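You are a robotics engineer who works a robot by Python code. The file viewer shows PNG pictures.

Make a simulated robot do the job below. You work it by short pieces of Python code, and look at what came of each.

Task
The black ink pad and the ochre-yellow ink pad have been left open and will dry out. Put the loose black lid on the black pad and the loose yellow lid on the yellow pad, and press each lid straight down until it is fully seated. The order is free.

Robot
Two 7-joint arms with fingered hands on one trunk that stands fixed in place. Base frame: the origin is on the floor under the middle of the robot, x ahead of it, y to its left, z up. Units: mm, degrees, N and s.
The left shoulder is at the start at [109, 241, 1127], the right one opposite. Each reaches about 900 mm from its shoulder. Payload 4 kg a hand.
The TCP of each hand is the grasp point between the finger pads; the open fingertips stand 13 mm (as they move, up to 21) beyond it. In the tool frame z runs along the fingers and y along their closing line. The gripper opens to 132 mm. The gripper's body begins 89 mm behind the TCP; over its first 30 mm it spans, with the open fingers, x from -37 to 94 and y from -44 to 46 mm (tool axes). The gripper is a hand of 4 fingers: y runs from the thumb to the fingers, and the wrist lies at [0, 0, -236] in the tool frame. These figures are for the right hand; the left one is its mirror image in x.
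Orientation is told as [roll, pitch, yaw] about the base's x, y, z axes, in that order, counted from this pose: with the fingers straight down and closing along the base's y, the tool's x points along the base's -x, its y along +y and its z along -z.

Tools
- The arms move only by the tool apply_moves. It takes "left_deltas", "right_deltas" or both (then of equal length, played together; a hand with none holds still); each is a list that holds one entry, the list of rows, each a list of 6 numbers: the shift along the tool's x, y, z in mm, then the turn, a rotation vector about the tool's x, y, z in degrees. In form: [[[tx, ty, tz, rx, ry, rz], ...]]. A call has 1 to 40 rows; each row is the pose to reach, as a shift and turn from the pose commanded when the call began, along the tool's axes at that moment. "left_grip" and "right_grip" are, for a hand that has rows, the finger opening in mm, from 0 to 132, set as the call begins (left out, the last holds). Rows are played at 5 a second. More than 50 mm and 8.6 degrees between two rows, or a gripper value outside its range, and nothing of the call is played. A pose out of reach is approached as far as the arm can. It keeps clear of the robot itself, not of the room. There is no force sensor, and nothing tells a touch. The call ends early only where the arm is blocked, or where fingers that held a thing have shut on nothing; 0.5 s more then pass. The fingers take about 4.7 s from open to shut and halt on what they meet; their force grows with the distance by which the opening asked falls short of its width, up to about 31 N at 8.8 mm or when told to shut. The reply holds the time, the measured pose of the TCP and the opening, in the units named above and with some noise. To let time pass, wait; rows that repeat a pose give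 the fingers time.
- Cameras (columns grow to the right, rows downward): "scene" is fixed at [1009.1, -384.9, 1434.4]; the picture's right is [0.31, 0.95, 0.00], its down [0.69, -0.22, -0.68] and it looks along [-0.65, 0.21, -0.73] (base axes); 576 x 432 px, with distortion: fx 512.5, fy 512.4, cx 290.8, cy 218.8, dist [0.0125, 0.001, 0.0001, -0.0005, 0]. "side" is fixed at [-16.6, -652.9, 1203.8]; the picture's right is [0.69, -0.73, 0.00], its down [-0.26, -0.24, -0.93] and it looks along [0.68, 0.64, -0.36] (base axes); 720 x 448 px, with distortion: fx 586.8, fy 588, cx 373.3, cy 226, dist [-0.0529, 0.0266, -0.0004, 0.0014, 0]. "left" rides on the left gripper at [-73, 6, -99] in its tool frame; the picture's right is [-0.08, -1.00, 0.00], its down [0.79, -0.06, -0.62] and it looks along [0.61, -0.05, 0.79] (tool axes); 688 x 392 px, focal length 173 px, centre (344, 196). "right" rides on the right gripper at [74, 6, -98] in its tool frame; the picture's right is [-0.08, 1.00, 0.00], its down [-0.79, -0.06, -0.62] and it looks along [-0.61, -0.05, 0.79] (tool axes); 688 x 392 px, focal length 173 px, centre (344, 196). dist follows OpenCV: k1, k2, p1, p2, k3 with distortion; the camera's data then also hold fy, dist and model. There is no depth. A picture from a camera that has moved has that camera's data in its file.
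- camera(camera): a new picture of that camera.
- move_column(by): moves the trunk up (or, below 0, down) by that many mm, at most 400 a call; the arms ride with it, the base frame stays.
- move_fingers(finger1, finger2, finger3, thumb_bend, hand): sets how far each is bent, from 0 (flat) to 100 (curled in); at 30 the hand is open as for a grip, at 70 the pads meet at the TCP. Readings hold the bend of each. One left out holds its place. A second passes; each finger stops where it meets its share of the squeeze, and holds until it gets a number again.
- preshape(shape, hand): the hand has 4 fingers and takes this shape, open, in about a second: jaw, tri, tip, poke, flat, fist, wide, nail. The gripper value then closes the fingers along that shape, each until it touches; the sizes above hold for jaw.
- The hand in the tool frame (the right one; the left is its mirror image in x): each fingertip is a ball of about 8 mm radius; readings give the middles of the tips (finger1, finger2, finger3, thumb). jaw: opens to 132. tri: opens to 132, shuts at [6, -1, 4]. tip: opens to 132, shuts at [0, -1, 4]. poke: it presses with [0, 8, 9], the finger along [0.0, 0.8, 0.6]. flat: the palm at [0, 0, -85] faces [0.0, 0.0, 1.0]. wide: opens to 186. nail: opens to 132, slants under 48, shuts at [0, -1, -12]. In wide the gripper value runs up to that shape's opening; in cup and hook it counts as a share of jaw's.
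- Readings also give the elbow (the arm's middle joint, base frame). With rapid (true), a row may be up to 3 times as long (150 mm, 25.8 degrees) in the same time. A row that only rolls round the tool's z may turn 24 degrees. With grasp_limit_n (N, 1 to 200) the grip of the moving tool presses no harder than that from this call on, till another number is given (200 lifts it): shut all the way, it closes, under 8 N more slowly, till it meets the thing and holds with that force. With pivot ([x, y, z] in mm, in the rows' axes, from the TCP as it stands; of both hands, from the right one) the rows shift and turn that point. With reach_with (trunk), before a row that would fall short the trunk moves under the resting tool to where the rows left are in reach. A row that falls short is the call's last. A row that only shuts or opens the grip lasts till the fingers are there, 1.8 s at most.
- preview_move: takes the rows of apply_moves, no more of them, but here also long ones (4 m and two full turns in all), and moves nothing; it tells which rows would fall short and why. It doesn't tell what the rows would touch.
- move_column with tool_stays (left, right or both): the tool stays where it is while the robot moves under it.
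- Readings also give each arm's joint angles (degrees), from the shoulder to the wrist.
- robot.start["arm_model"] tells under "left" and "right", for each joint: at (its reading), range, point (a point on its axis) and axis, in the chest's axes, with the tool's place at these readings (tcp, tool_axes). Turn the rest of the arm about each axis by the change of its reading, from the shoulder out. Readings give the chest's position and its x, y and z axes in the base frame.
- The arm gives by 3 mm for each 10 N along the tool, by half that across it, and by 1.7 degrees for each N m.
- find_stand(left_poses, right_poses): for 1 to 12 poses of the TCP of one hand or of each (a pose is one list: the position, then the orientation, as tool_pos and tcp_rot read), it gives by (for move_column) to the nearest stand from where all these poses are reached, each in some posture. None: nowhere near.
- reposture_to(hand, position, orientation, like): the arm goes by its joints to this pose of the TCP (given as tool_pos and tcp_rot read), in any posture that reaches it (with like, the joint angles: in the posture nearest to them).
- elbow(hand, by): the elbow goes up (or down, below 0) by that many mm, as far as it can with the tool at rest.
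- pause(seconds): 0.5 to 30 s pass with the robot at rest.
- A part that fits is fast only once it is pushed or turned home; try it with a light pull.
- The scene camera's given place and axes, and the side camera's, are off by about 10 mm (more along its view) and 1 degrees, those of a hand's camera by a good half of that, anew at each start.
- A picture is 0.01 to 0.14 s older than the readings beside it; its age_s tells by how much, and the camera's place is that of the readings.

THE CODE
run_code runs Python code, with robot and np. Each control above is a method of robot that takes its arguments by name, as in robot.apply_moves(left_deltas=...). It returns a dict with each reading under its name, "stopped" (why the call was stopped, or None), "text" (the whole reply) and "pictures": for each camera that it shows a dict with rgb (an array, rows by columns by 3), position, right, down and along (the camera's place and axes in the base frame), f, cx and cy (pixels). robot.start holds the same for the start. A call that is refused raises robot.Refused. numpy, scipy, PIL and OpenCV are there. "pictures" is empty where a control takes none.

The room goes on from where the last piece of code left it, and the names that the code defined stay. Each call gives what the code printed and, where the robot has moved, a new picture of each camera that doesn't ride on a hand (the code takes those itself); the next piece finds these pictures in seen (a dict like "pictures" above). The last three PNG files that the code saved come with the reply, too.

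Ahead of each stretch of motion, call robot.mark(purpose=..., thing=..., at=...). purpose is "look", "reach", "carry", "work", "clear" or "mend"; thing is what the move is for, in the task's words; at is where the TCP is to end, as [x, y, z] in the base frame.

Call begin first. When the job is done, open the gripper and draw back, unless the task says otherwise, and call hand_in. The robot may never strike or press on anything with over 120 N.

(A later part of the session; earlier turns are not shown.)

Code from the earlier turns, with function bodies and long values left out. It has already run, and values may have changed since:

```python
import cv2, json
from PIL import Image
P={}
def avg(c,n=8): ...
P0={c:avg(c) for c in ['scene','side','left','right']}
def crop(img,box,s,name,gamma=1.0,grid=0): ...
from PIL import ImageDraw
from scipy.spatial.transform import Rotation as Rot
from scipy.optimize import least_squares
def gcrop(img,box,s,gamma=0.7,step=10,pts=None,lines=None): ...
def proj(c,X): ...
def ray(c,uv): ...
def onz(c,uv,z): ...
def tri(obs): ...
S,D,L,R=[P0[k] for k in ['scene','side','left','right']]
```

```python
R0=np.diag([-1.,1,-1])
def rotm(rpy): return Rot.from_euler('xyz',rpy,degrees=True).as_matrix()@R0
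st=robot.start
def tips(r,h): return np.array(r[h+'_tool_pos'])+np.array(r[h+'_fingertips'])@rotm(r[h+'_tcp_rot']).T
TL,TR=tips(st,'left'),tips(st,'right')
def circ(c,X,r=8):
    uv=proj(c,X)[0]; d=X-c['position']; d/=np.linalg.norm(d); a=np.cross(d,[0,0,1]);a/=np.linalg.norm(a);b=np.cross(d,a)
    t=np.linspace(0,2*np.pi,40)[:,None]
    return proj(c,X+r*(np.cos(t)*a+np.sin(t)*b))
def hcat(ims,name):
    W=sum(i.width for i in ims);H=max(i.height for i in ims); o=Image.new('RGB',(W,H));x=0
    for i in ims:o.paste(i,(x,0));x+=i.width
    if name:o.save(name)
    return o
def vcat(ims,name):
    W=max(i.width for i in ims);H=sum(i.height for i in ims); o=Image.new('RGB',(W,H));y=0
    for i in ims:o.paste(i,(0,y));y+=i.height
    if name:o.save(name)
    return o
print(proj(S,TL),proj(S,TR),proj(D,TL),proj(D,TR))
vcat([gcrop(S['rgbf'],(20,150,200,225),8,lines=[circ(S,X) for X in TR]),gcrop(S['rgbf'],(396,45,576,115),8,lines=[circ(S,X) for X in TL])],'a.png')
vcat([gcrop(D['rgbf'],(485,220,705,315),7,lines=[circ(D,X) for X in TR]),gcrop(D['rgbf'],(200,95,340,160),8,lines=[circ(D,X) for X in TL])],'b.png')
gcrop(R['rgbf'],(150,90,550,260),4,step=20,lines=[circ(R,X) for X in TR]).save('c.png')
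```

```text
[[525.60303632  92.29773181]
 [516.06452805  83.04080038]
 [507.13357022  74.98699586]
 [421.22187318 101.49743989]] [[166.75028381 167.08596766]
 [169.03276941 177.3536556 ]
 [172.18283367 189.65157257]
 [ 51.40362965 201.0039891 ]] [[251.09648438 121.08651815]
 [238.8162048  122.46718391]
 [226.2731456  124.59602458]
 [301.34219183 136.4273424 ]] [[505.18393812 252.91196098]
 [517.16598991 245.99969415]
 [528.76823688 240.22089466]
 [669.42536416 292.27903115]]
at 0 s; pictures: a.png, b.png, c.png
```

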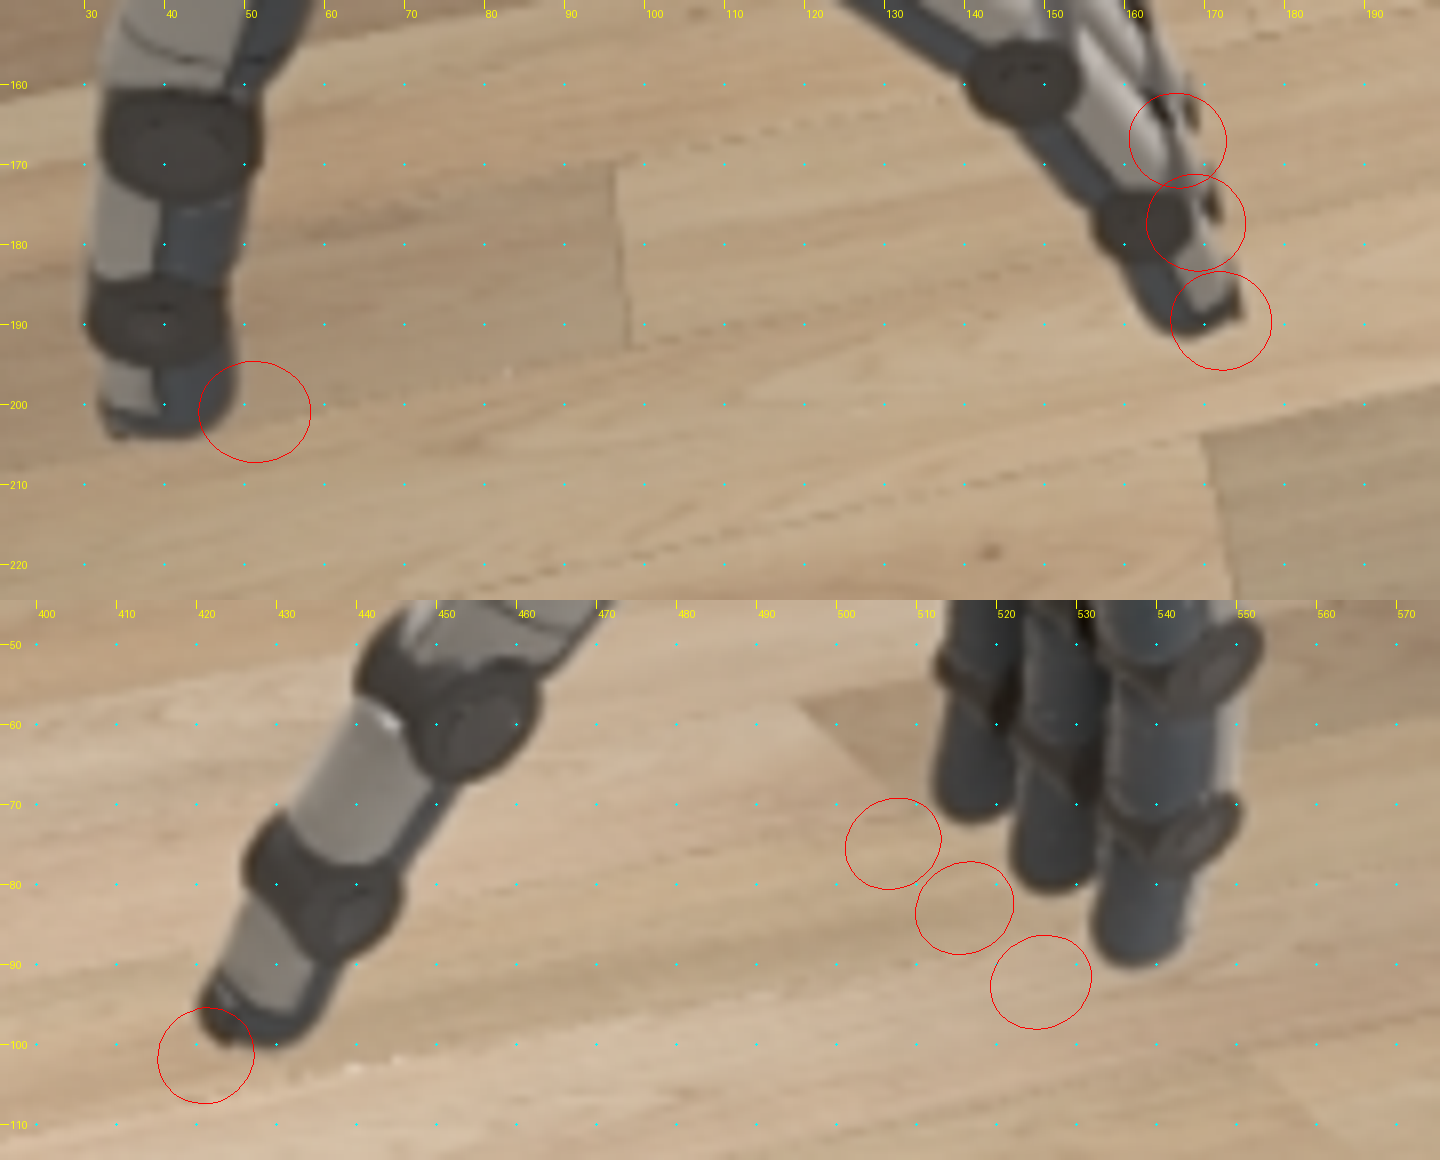

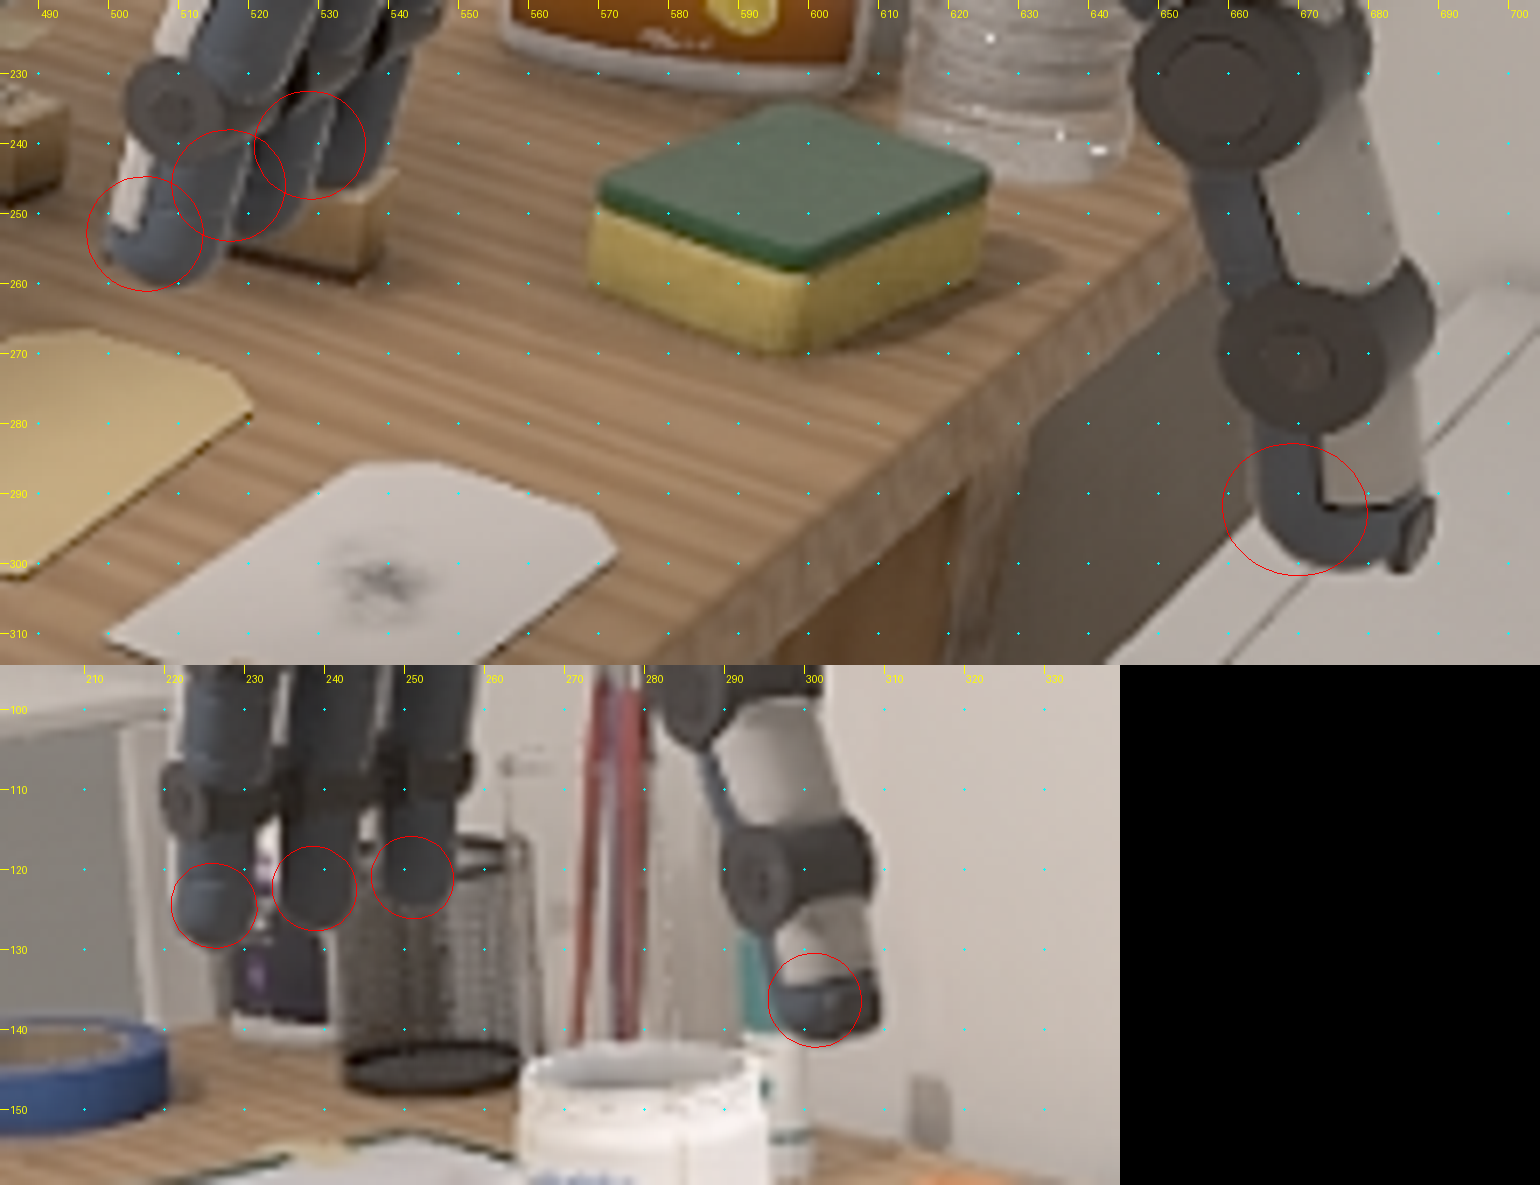

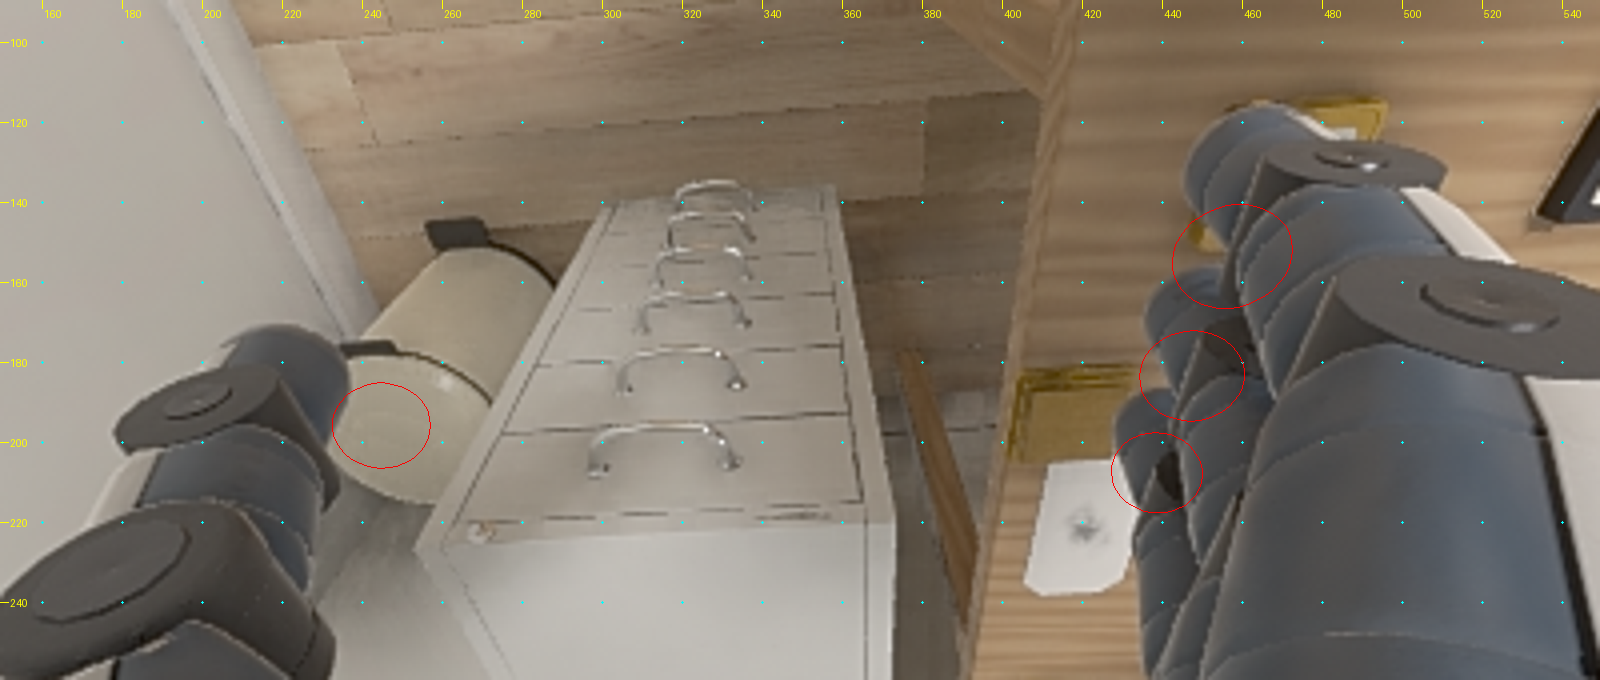

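```python
def cv(box,s): return lambda x,y:np.array([box[0]+x/s-0.5,box[1]+y/s-0.5])
views={'S0':('scene',S),'D0':('side',D),'L0':('left',L),'R0':('right',R)}
obs=[]  # view, name, uv, sigma
def add(v,f,d,sig=0.4):
    for k,p in d.items(): obs.append((v,k,f(*p),sig))
# corner index: 0(-,-) 1(-,+) 2(+,+) 3(+,-)
add('S0',cv((260,215),8),{'bl0':(886,270),'bl1':(1074,226),'bl2':(1161,377),'bl3':(968,428),'yl0':(140,458),'yl1':(342,408),'yl2':(406,575),'yl3':(203,632),'m_t0':(1376,99),'m_t1':(1420,182),'t_t0':(1164,143),'t_t1':(1205,228)})
add('S0',cv((240,305),6),{'bp1':(695,65),'bp2':(879,186),'bp3':(757,345),'bp0':(574,214),'yp0':(74,297),'yp1':(286,245),'yp2':(349,442),'yp3':(136,505),'g_c0':(1057,272),'g_c1':(1320,213),'g_m0':(659,456),'g_m1':(921,360),'g_w0':(236,532),'g_w1':(521,443)})
add('D0',cv((280,280),8),{'bl1':(403,231),'bl2':(560,154),'bl3':(711,226),'bl0':(555,308),'yl1':(1042,538),'yl2':(1191,441),'yl3':(1381,530),'yl0':(1234,631),'m_t0':(60,168),'m_t1':(157,128),'t_t1':(299,229),'t_t0':(200,267)})
add('D0',cv((395,245),8),{'bp2':(324,371),'bp3':(582,388),'bp0':(577,508),'bp1':(304,490),'yp1':(843,660),'yp2':(996,557),'yp3':(1243,650),'yp0':(1100,765),'g_c1':(52,221),'g_c0':(277,321),'g_m1':(464,367),'g_m0':(741,459),'g_w1':(837,528),'g_w2':(1127,328),'g_w3':(1222,327),'g_w4':(1395,385),'g_w5':(1427,430)})
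add('L0',cv((335,0),6),{'bl2':(370,429),'bl3':(516,441),'bl0':(470,610),'bl1':(335,598),'yl2':(886,483),'yl3':(1025,492),'yl0':(945,649),'yl1':(816,639),'m_t1':(90,548),'m_t0':(76,635),'t_t1':(236,576),'t_t0':(220,655),'bp1':(876,157)})
add('R0',cv((385,55),6),{'bl0':(1073,363),'bl1':(1238,352),'bl2':(1128,508),'bl3':(974,518),'t_t0':(1393,239),'t_t1':(1312,335),'m_t0':(1593,240),'m_t1':(1500,343),'g_w0':(163,905),'g_w5':(125,1083),'g_w4':(148,1103),'g_w3':(238,1099),'g_w2':(272,1078)})
known={}
tipn=np.array([[23,74,4.6],[0,74,4.6],[-23,74,4.6],[0,-75.7,4.1]])
for h,sx in (('left',-1),('right',1)):
    T=np.array(st[h+'_tool_pos'])+(tipn*[sx,1,1])@rotm(st[h+'_tcp_rot']).T
    for i in range(4): known['K'+h[0]+str(i)]=T[i]
I=lambda x,y:np.array([x,y])
add('S0',I,{'Kr3':(41.3,196.5),'Kr2':(168,186),'Kl0':(537.5,84.5),'Kl1':(527.2,75.5),'Kl2':(517.3,67),'Kl3':(428.5,93.5)},0.9)
add('D0',I,{'Kr0':(508.3,252.3),'Kr1':(520.5,245.5),'Kr2':(531.5,239),'Kr3':(675.5,290.5),'Kl0':(251.5,120.5),'Kl1':(239.3,122.5),'Kl2':(226.3,124.7),'Kl3':(302.5,135.3)},0.9)
add('R0',I,{'Kr0':(462.5,130.5),'Kr1':(450.1,169),'Kr2':(440.5,197.9),'Kr3':(220.8,184)},1.5)
def fixcam(c,e):
    A=np.stack([c['right'],c['down'],c['along']],1); u,_,vt=np.linalg.svd(A); A=u@vt
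    o=dict(c); o['position']=c['position']+A@e[:3]; B=A@Rot.from_rotvec(np.radians(e[3:])).as_matrix()
    o['right'],o['down'],o['along']=B.T; return o
SG=np.array([[-1,-1],[-1,1],[1,1],[1,-1.]])
def sq(p,half,z):
    a=np.radians(p[2]); M=np.array([[np.cos(a),-np.sin(a)],[np.sin(a),np.cos(a)]])
    return np.c_[p[:2]+(SG*half)@M.T,np.full(4,z)]
par={'scene':np.zeros(6),'side':np.zeros(6),'left':np.zeros(6),'right':np.zeros(6),'zt':np.array([750.]),
 'bl':np.array([537,-66,0.]),'yl':np.array([540,-230,0.]),'bp':np.array([660,-170,-50.]),'yp':np.array([670,-300,0.]),'lab':np.array([22,22,14.]),'top':np.array([26,26,14.])}
for v,k,uv,s in obs:
    if k[1]=='_' and k not in par: par[k]=onz(views[v][1],uv,750)[0,:2]
def pt(p,k):
    if k in known: return known[k]
    zt=p['zt'][0]
    if k[1]=='_': return np.r_[p[k],zt+{'m':2.5,'t':0.2,'g':0.8}[k[0]]]
    d=p['lab'] if k[1]=='l' else p['top']
    return sq(p[k[:2]],d[:2],zt+d[2])[int(k[2])]
def solve(par,resf,keys=None):
    keys=keys or list(par); x0=np.concatenate([par[k] for k in keys])
    def un(x):
        o=dict(par);i=0
        for k in keys: n=len(par[k]);o[k]=x[i:i+n];i+=n
        return o
    r=least_squares(lambda x:resf(un(x)),x0,loss='soft_l1',f_scale=2)
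    sd=np.sqrt(np.diag(np.linalg.pinv(r.jac.T@r.jac)))
    return un(r.x),un(sd),r
def res0(p):
    cs={v:fixcam(c,p[n]) for v,(n,c) in views.items()}
    o=[(proj(cs[v],pt(p,k))[0]-uv)/s for v,k,uv,s in obs]
    for n in('scene','side'):o.append(p[n]/np.array([10,10,25,1,1,1]))
    for n in('left','right'):o.append(p[n]/np.array([6,6,14,.6,.6,.6]))
    return np.concatenate(o)
par,sd,r=solve(par,res0)
np.set_printoptions(precision=2,suppress=True,linewidth=160)
for k in par: print(k,par[k],sd[k])
print(np.sqrt(np.mean(r.fun**2)))
for (v,k,uv,s),e in zip(obs,r.fun.reshape(-1,2)):
    if np.abs(e).max()>1.5: print(v,k,e*s)
Lc=fixcam(L,par['left']);Rc=fixcam(R,par['right'])
vcat([gcrop(L['rgbf'],(150,110,550,250),4,step=20,lines=[circ(Lc,X) for X in TL]),gcrop(R['rgbf'],(150,100,550,240),4,step=20,lines=[circ(Rc,X) for X in TR])],'a.png')
```

```text
scene [ 1.43 -3.96 26.   -0.64 -0.22 -0.21] [3.73 2.9  1.28 0.24 0.28 0.09]
side [-3.87 -2.69  1.46 -0.26  0.08  0.53] [1.74 1.73 1.37 0.14 0.12 0.11]
left [ 5.18  2.6  -1.19  0.29  0.14 -0.03] [2.61 2.77 2.8  0.47 0.34 0.25]
right [ 8.05  8.57 15.13  0.36 -0.24 -0.2 ] [0.59 0.7  0.77 0.2  0.11 0.1 ]
zt [749.91] [1.06]
bl [539.35 -70.57  -0.17] [0.81 0.83 0.39]
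yl [ 539.4  -230.67    0.49] [0.82 0.61 0.43]
bp [ 666.03 -170.83   33.63] [0.86 0.68 0.42]
yp [ 671.3  -300.48   -0.7 ] [0.92 0.64 0.43]
lab [21.39 21.3  11.42] [0.15 0.16 0.34]
top [26.17 25.87 12.15] [0.21 0.17 0.39]
m_t0 [499.09  33.12] [0.94 1.22]
m_t1 [523.63  31.29] [0.95 1.18]
t_t0 [495.43 -15.72] [0.9  1.11]
t_t1 [519.11 -17.59] [0.92 1.06]
g_c0 [702.31 -99.85] [0.99 0.93]
g_c1 [707.22 -32.15] [1.02 1.07]
g_m0 [ 716.65 -207.38] [1.   0.82]
g_m1 [ 713.17 -140.75] [0.99 0.91]
g_w0 [ 705.33 -304.82] [1.11 0.78]
g_w1 [ 704.58 -236.67] [1.02 0.79]
g_w2 [ 820.28 -236.92] [1.91 1.19]
g_w3 [ 834.58 -251.08] [1.98 1.22]
g_w4 [ 834.16 -291.39] [1.98 1.18]
g_w5 [ 819.59 -305.07] [1.91 1.12]
0.7248005053091571
S0 yl2 [ 0.93 -0.02]
S0 bp3 [ 0.3  -0.85]
S0 yp1 [ 0.08 -0.63]
S0 yp3 [-1.07  0.3 ]
D0 yl3 [ 0.75 -0.21]
D0 g_m1 [-0.2  -0.61]
L0 bl3 [-0.41  0.84]
L0 yl2 [0.64 0.  ]
L0 bp1 [-0.06 -1.47]
R0 g_w0 [ 0.27 -0.79]
at 0 s; pictures: a.png
```

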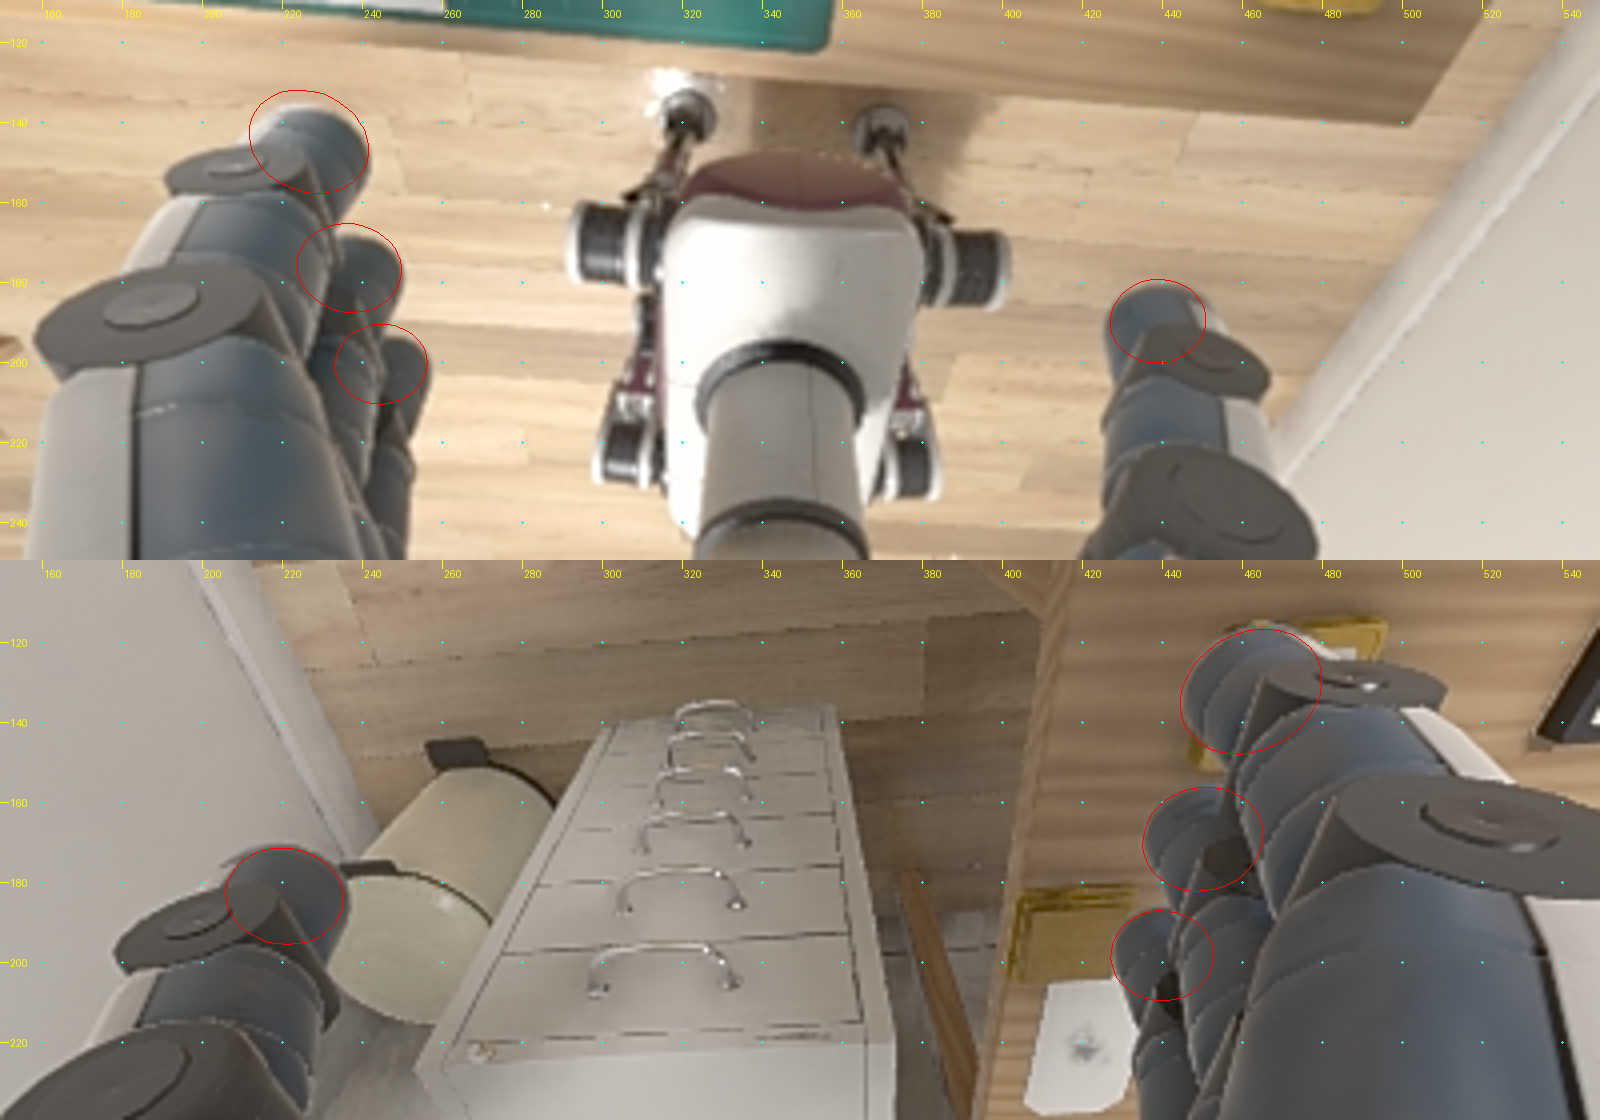

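```python
add('L0',I,{'Kl0':(227.5,148.3),'Kl1':(237.8,179.2),'Kl2':(245.8,203.2),'Kl3':(438.5,191.8)},1.2)
par,sd,r=solve(par,res0)
for k in list(par)[:11]: print(k,par[k],sd[k])
def rsq(p,half,z,rad=4,n=6):
    a=np.radians(p[2]); M=np.array([[np.cos(a),-np.sin(a)],[np.sin(a),np.cos(a)]])
    o=[]
    for i,(sx,sy) in enumerate([(1,1),(-1,1),(-1,-1),(1,-1)]):
        for t in np.linspace(0,np.pi/2,n)+i*np.pi/2:
            o.append([sx*(half-rad)+rad*np.cos(t),sy*(half-rad)+rad*np.sin(t)])
    o.append(o[0]); o=np.array(o)
    return np.c_[p[:2]+o@M.T,np.full(len(o),z)]
cs={v:fixcam(c,par[n]) for v,(n,c) in views.items()}
zt=par['zt'][0]
def around(c,X,w,h):
    u,v=proj(c,X)[0]; return (int(u-w/2),int(v-h/2),int(u-w/2)+w,int(v-h/2)+h)
RED,GRN,BLU=(255,0,0),(0,255,0),(0,160,255)
def model(k):
    p=par[k]
    if k[1]=='l': return [(rsq(p,31,zt,5),GRN),(rsq(p,31,zt+12,5),RED)]
    return [(rsq(p,32,zt,5),GRN),(rsq(p,28,zt+8,3),BLU),(rsq(p,26,zt+12.2,1),RED)]
for v,n in (('S0','a.png'),('D0','b.png')):
    c=cs[v]
    t=[gcrop(c['rgbf'],around(c,np.r_[par[k][:2],zt+6],70,62 if v=='S0' else 50),11,step=0,gamma=0.55,lines=[(proj(c,X),col) for X,col in model(k)]) for k in('bl','yl','bp','yp')]
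    vcat([hcat(t[:2],None),hcat(t[2:],None)],n)
c=cs['D0']
vcat([gcrop(c['rgbf'],around(c,np.r_[par[k][:2],zt+6],70,44),16,step=0,gamma=0.5) for k in('bp','yp')],'c.png')
```

```text
scene [ 1.52 -4.54 25.8  -0.7  -0.22 -0.21] [3.28 2.74 1.27 0.22 0.24 0.09]
side [-3.93 -2.52  1.64 -0.25  0.1   0.52] [1.73 1.63 1.28 0.13 0.12 0.1 ]
left [ 4.32  0.14 -1.44  0.01  0.26  0.08] [0.91 0.73 0.82 0.21 0.2  0.14]
right [ 8.13  8.5  15.2   0.33 -0.25 -0.19] [0.58 0.69 0.77 0.19 0.11 0.1 ]
zt [749.88] [0.92]
bl [539.61 -70.54  -0.17] [0.76 0.62 0.39]
yl [ 539.62 -230.67    0.5 ] [0.8  0.54 0.43]
bp [ 666.23 -170.75   33.59] [0.83 0.63 0.42]
yp [ 671.52 -300.45   -0.7 ] [0.9  0.63 0.43]
lab [21.38 21.3  11.38] [0.14 0.15 0.33]
top [26.18 25.9  12.12] [0.21 0.17 0.38]
at 0 s; pictures: a.png, b.png, c.png
```

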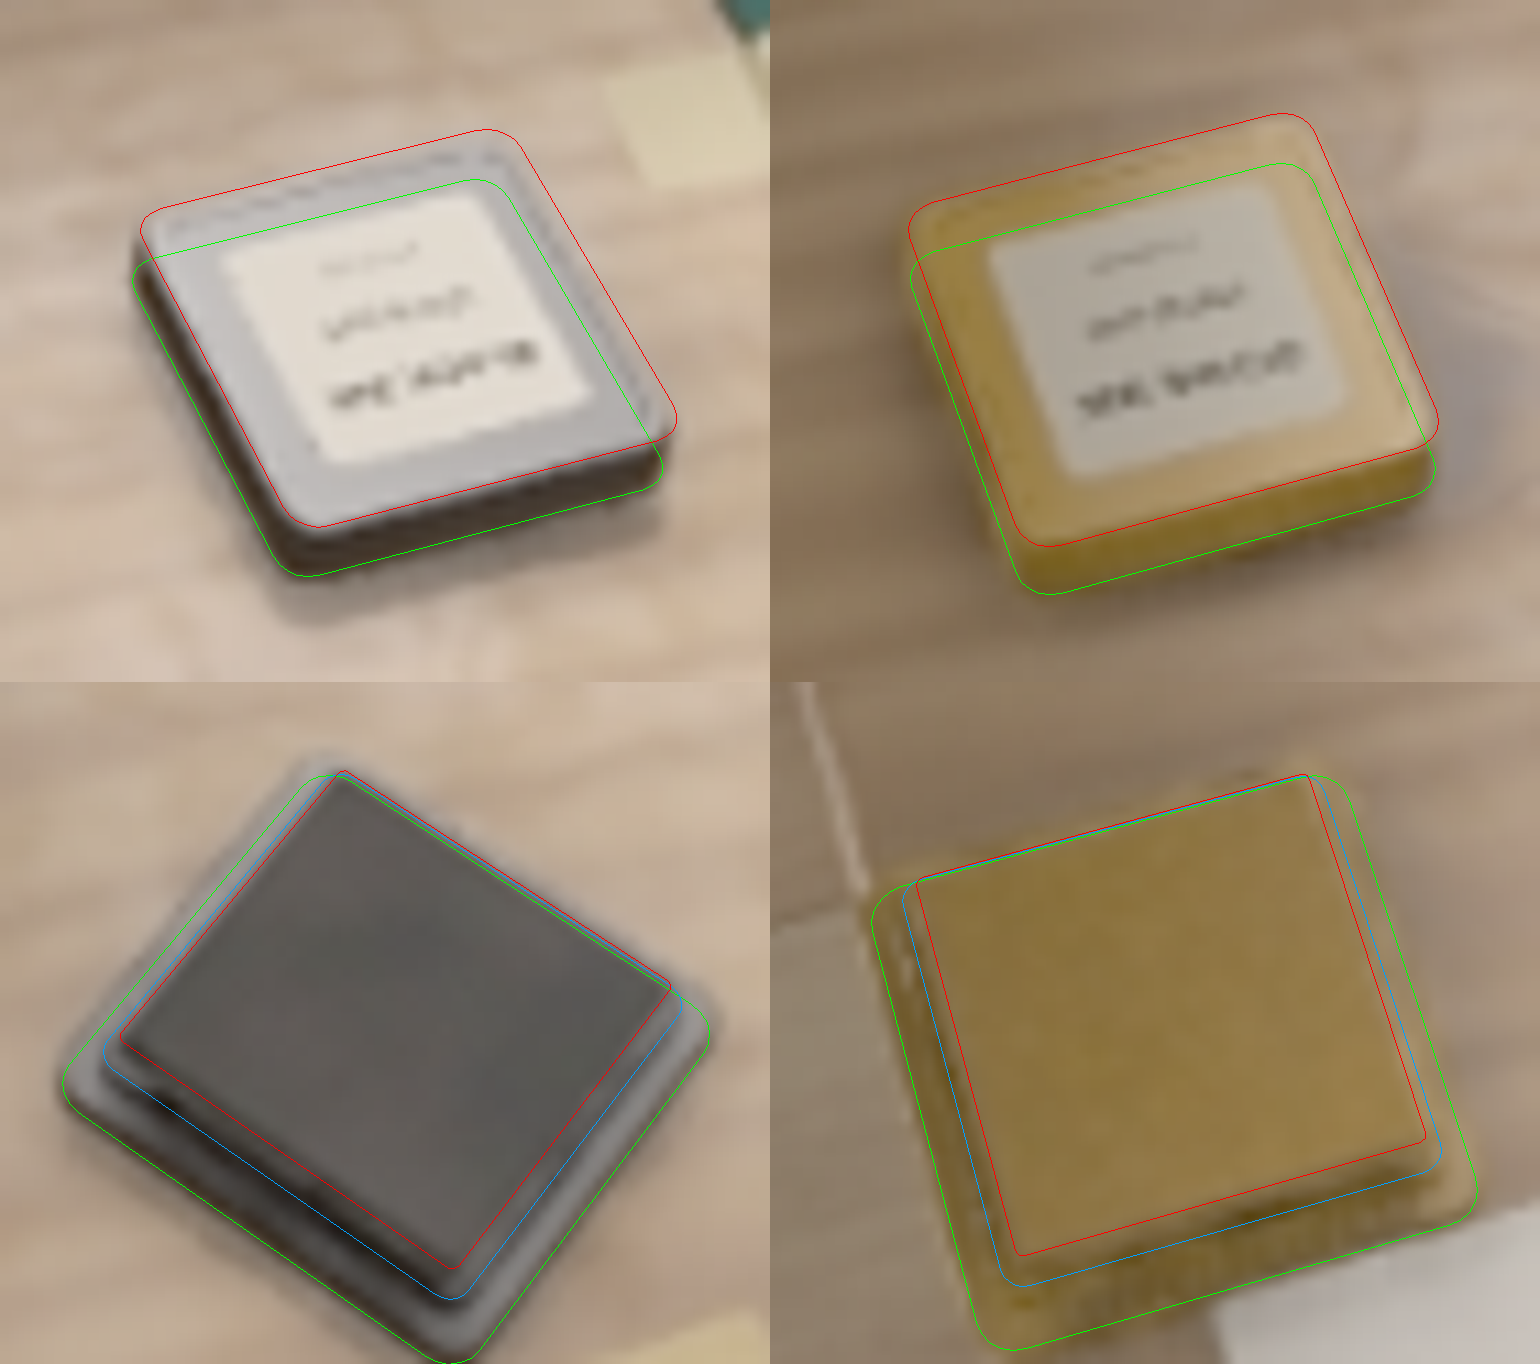

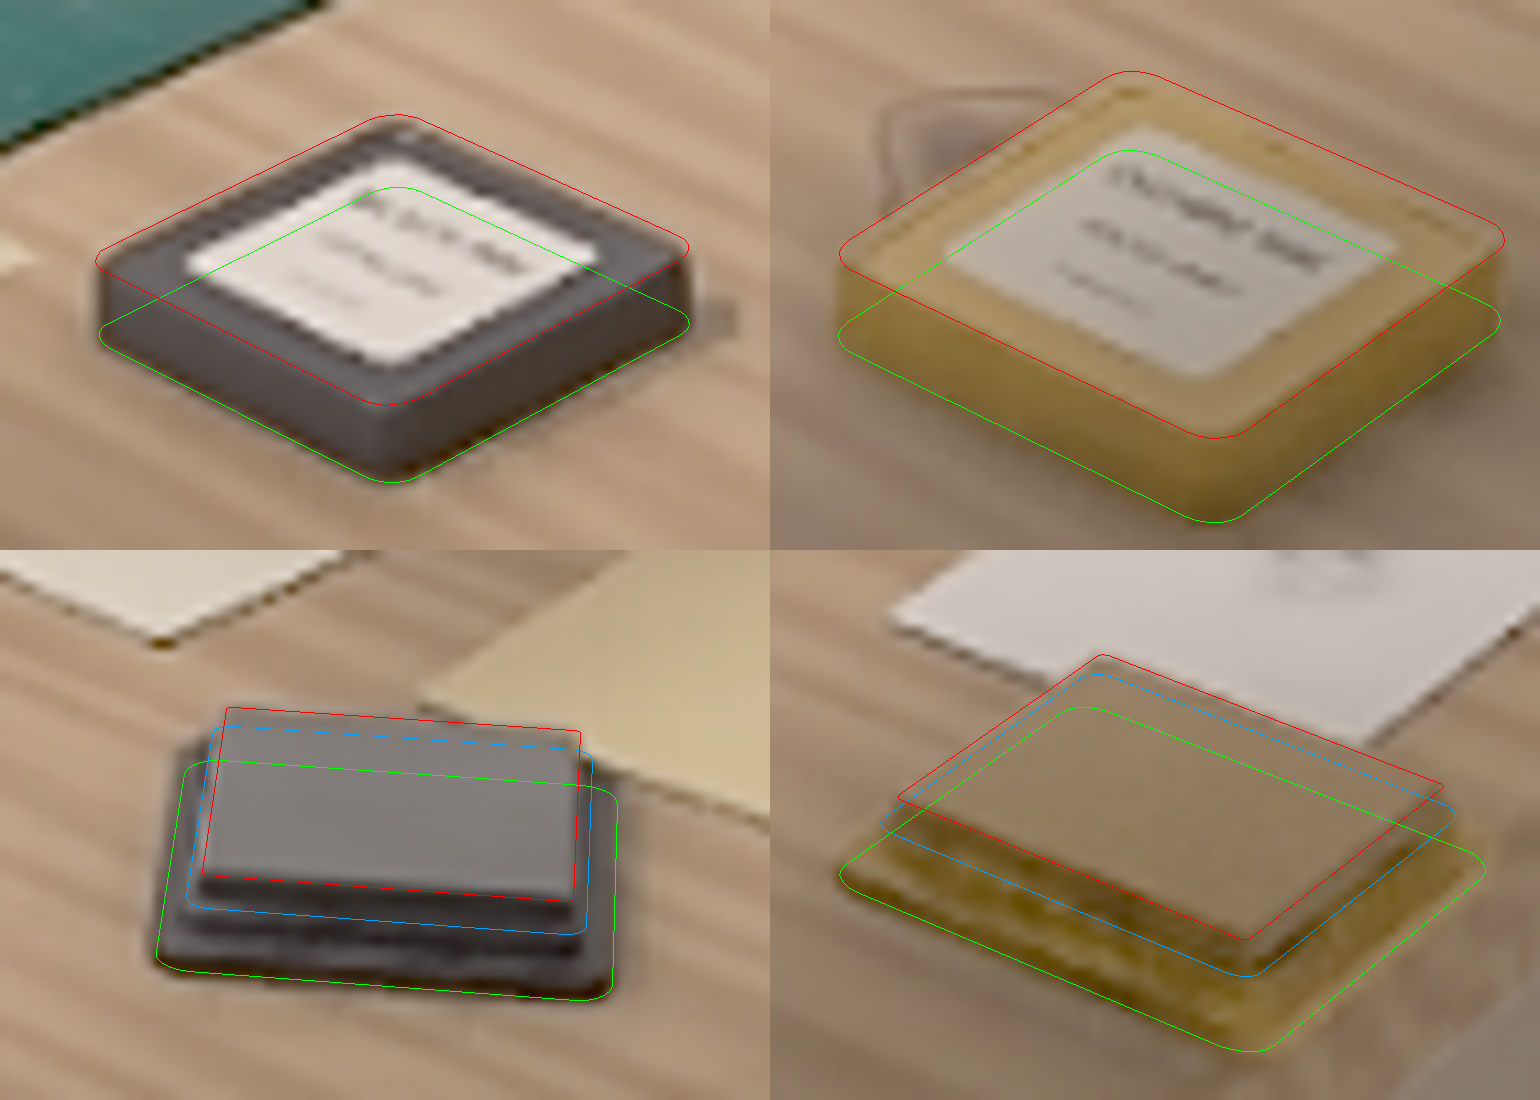

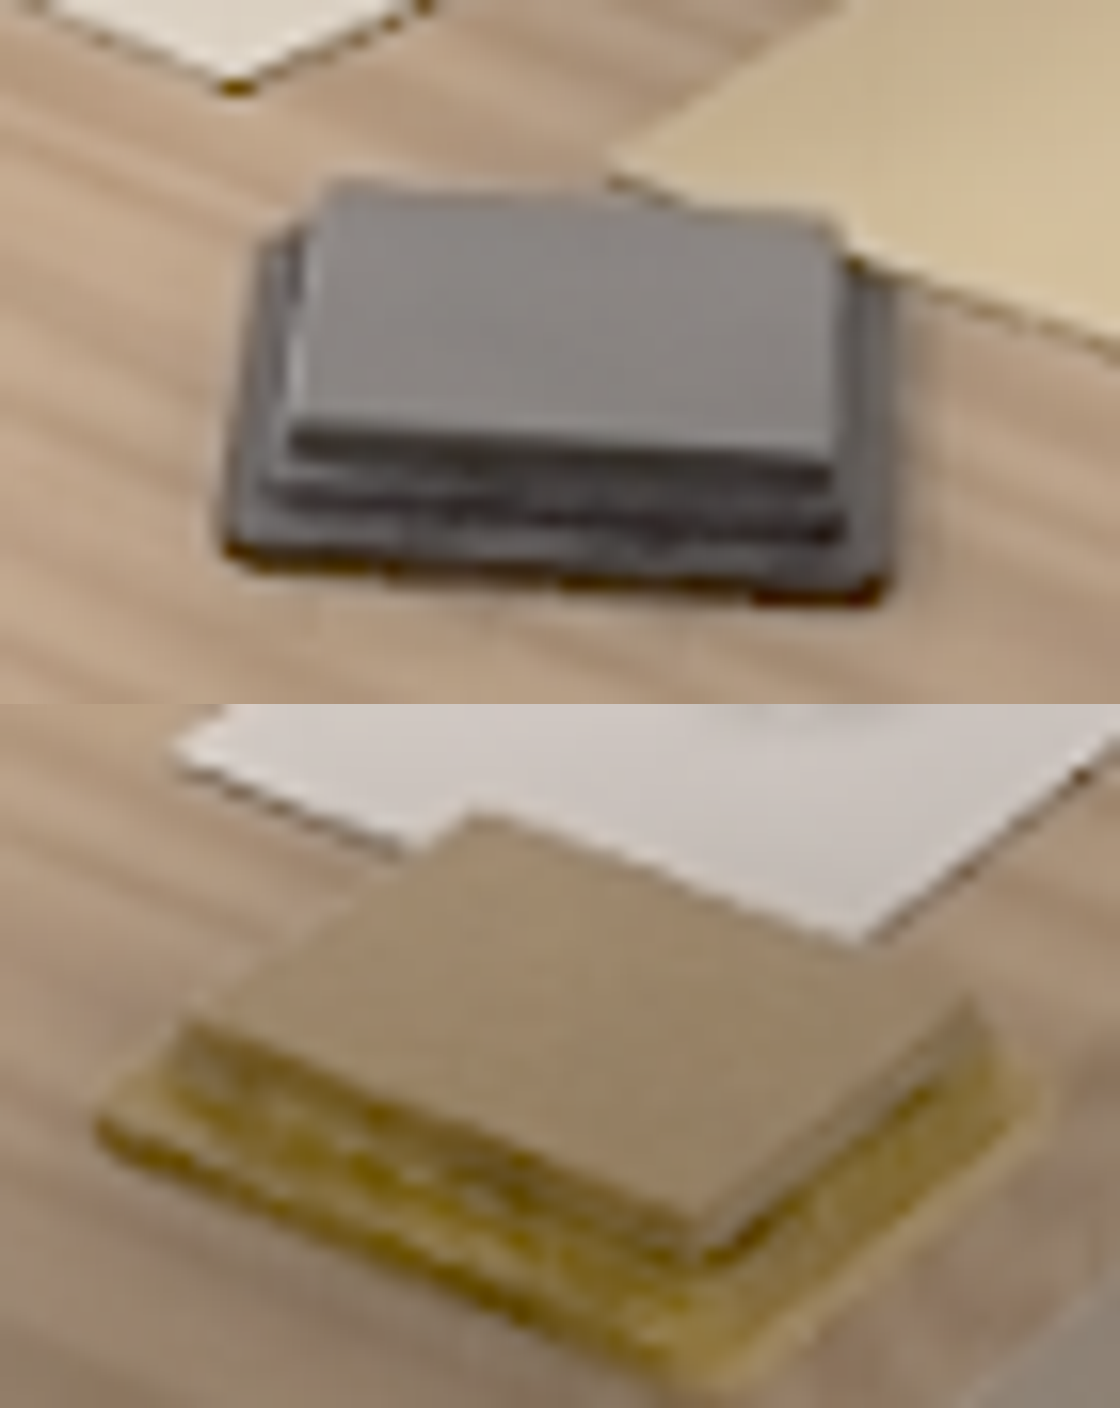

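```python
for i in range(4):
    p=robot.camera(camera='right')['pictures']['right']; print(p['position'],p['right'].tolist(),p['along'].tolist())
cmd={h:(np.array(st[h+'_tool_pos'],float),rotm(st[h+'_tcp_rot'])) for h in('left','right')}
def rows(h,poses):
    p0,Rm=cmd[h]
    return [[ [float(x) for x in np.r_[Rm.T@(np.array(p)-p0),Rot.from_matrix(Rm.T@Rn).as_rotvec(degrees=True)]] for p,Rn in poses]]
Y=lambda a:rotm([0,0,a])
plan=[([540,-231,815],Y(0.5)),([540,-231,772],Y(0.5)),([671,-300,800],Y(-.7)),([671,-300,765],Y(-.7)),([671,-300,815],Y(-.7)),([540,-70,815],Y(0)),([540,-70,772],Y(0)),([666,-171,800],Y(33.6)),([666,-171,765],Y(33.6))]
print(robot.preview_move(right_deltas=rows('right',plan))['text'])
print(robot.preview_move(left_deltas=rows('left',plan[5:]))['text'])
```

```text
[ 403.8 -451.8 1077.7] [0.0802, 0.9967, -0.0015] [0.6142, -0.0507, -0.7876]
[ 403.8 -451.8 1077.7] [0.0802, 0.9967, -0.0015] [0.6142, -0.0507, -0.7876]
[ 403.8 -451.8 1077.7] [0.0802, 0.9967, -0.0015] [0.6142, -0.0507, -0.7876]
[ 403.8 -451.8 1077.7] [0.0802, 0.9967, -0.0015] [0.6142, -0.0507, -0.7876]
right hand would fall short: row 6 (row 6: the arm would meet the robot's body; short by 44.0 mm and 0.0 degrees; another posture of the arm reaches the last pose; with reach_with the robot looks for a place from which the rows are in reach)
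right fingertips at the last pose, as now bent (base frame): [[605.0, -122.0, 759.0], [624.0, -110.0, 759.0], [644.0, -97.0, 759.0], [707.0, -234.0, 760.0]]
left hand would fall short: row 3, 4 (row 3: the arm would meet the robot's body; short by 71.0 mm and 14.0 degrees; no clear posture reaches the last pose from here; it does with the tool turned by [-25.0, -17.0, 0.0] degrees about the base axes; with reach_with the robot looks for a place from which the rows are in reach)
left fingertips at the last pose, as now bent (base frame): [[644.0, -96.0, 761.0], [625.0, -109.0, 761.0], [605.0, -122.0, 761.0], [708.0, -234.0, 762.0]]
at 0 s; pictures: scene, side
```

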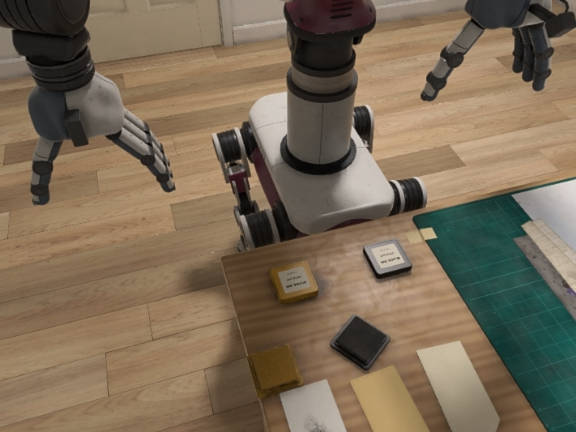

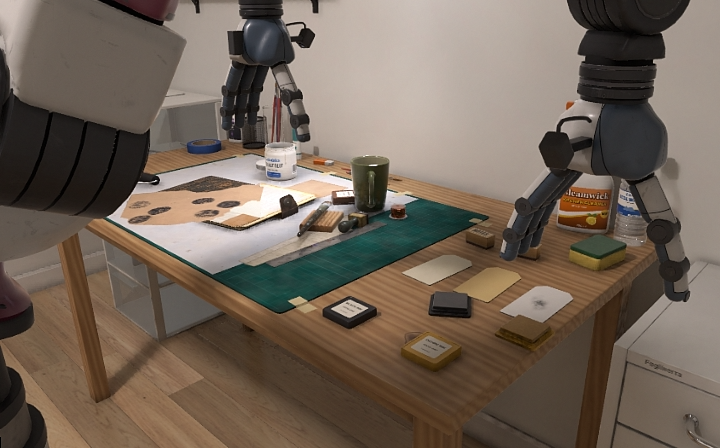

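```python
from scipy.spatial.transform import Slerp
def ease(n): 
    t=np.arange(1,n+1)/n; return 0.5-0.5*np.cos(np.pi*t)
def path(h,p1,R1,n,via=None):
    p0,Rm=cmd[h]; p1=np.array(p1,float); sl=Slerp([0,1],Rot.from_matrix([Rm,R1]))
    C=[p0]+[np.array(v,float) for v in (via or [])]+[p1]
    def bez(s):
        Q=list(C)
        while len(Q)>1: Q=[a*(1-s)+b*s for a,b in zip(Q[:-1],Q[1:])]
        return Q[0]
    return [(bez(s),sl(min(s,1)).as_matrix()) for s in ease(n)]
log=[]
def show(r,h='right'):
    print('t',r['t'],'stopped',r['stopped'],'cmd',cmd[h][0],'pos',r[h+'_tool_pos'],'rot',r[h+'_tcp_rot'],'w',r[h+'_width'],'bend',r[h+'_bend'],'\n tips',r[h+'_fingertips'])
def go(right=None,left=None,**kw):
    a=dict(kw)
    if right: a['right_deltas']=rows('right',right)
    if left: a['left_deltas']=rows('left',left)
    r=robot.apply_moves(**a)
    if right: cmd['right']=(np.array(right[-1][0],float),right[-1][1])
    if left: cmd['left']=(np.array(left[-1][0],float),left[-1][1])
    log.append(r); show(r); return r
tgt=[539.6,-230.2,805]
robot.mark(purpose='reach',thing='yellow lid',at=[539.6,-230.2,770])
r=go(path('right',tgt,Y(0.5),12,via=[[535,-245,900]]),right_grip=84)
print(r['text'])
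P1={c:avg(c,4) for c in['scene','side','right','left']}; r1=r
c=fixcam(P1['right'],par['right'])
ln=[(proj(c,X),col) for k in('yl','bp','yp') for X,col in model(k)]+[circ(c,X) for X in tips(r,'right')]
gcrop(c['rgbf'],(150,50,560,320),4,step=0,lines=ln).save('a.png')
gcrop(c['rgbf'],(0,0,688,392),2,step=0).save('b.png')
```

```text
t 2.9 stopped None cmd [ 539.6 -230.2  805. ] pos [538.9, -230.1, 803.6] rot [0.1, 0.0, 0.3] w 81.6 bend [45.0, 45.0, 45.0, 46.0] 
 tips [[22.8, 49.6, 5.2], [-0.1, 50.3, 4.7], [-22.7, 49.8, 5.1], [-0.1, -51.0, 4.5]]
t: 2.9
left_tool_pos: [495.2, 43.7, 1036.4]
left_tcp_rot: [0.0, -0.1, 0.0]
left_width: 131.8
left_shape: jaw
left_bend: [30.0, 30.0, 30.0, 30.0]
left_fingertips: [[-22.8, 73.8, 5.3], [0.2, 73.7, 4.2], [22.7, 74.1, 4.3], [0.4, -76.4, 4.1]]
left_joint angles: [141.4, 20.5, 69.1, 103.3, 123.9, 77.9, -17.6]
left_elbow: [377.4, 335.3, 1325.6]
right_tool_pos: [538.9, -230.1, 803.6]
right_tcp_rot: [0.1, 0.0, 0.3]
right_width: 81.6
right_shape: jaw
right_bend: [45.0, 45.0, 45.0, 46.0]
right_fingertips: [[22.8, 49.6, 5.2], [-0.1, 50.3, 4.7], [-22.7, 49.8, 5.1], [-0.1, -51.0, 4.5]]
right_joint angles: [142.7, -4.6, -1.9, 107.6, 11.8, -22.4, -98.9]
right_elbow: [392.2, -216.3, 1319.1]
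right joints allow a turn about the tool's z of: [70.0, -140.0]
trunk travel left (down, up): [-142.0, 209.0]
chest position: [88.2, 0.7, 1132.0]
chest axes: [[0.9739, 0.0, -0.2272], [0.0, 1.0, 0.0], [0.2272, 0.0, 0.9739]]
at 3 s; pictures: scene, side, a.png, b.png
```

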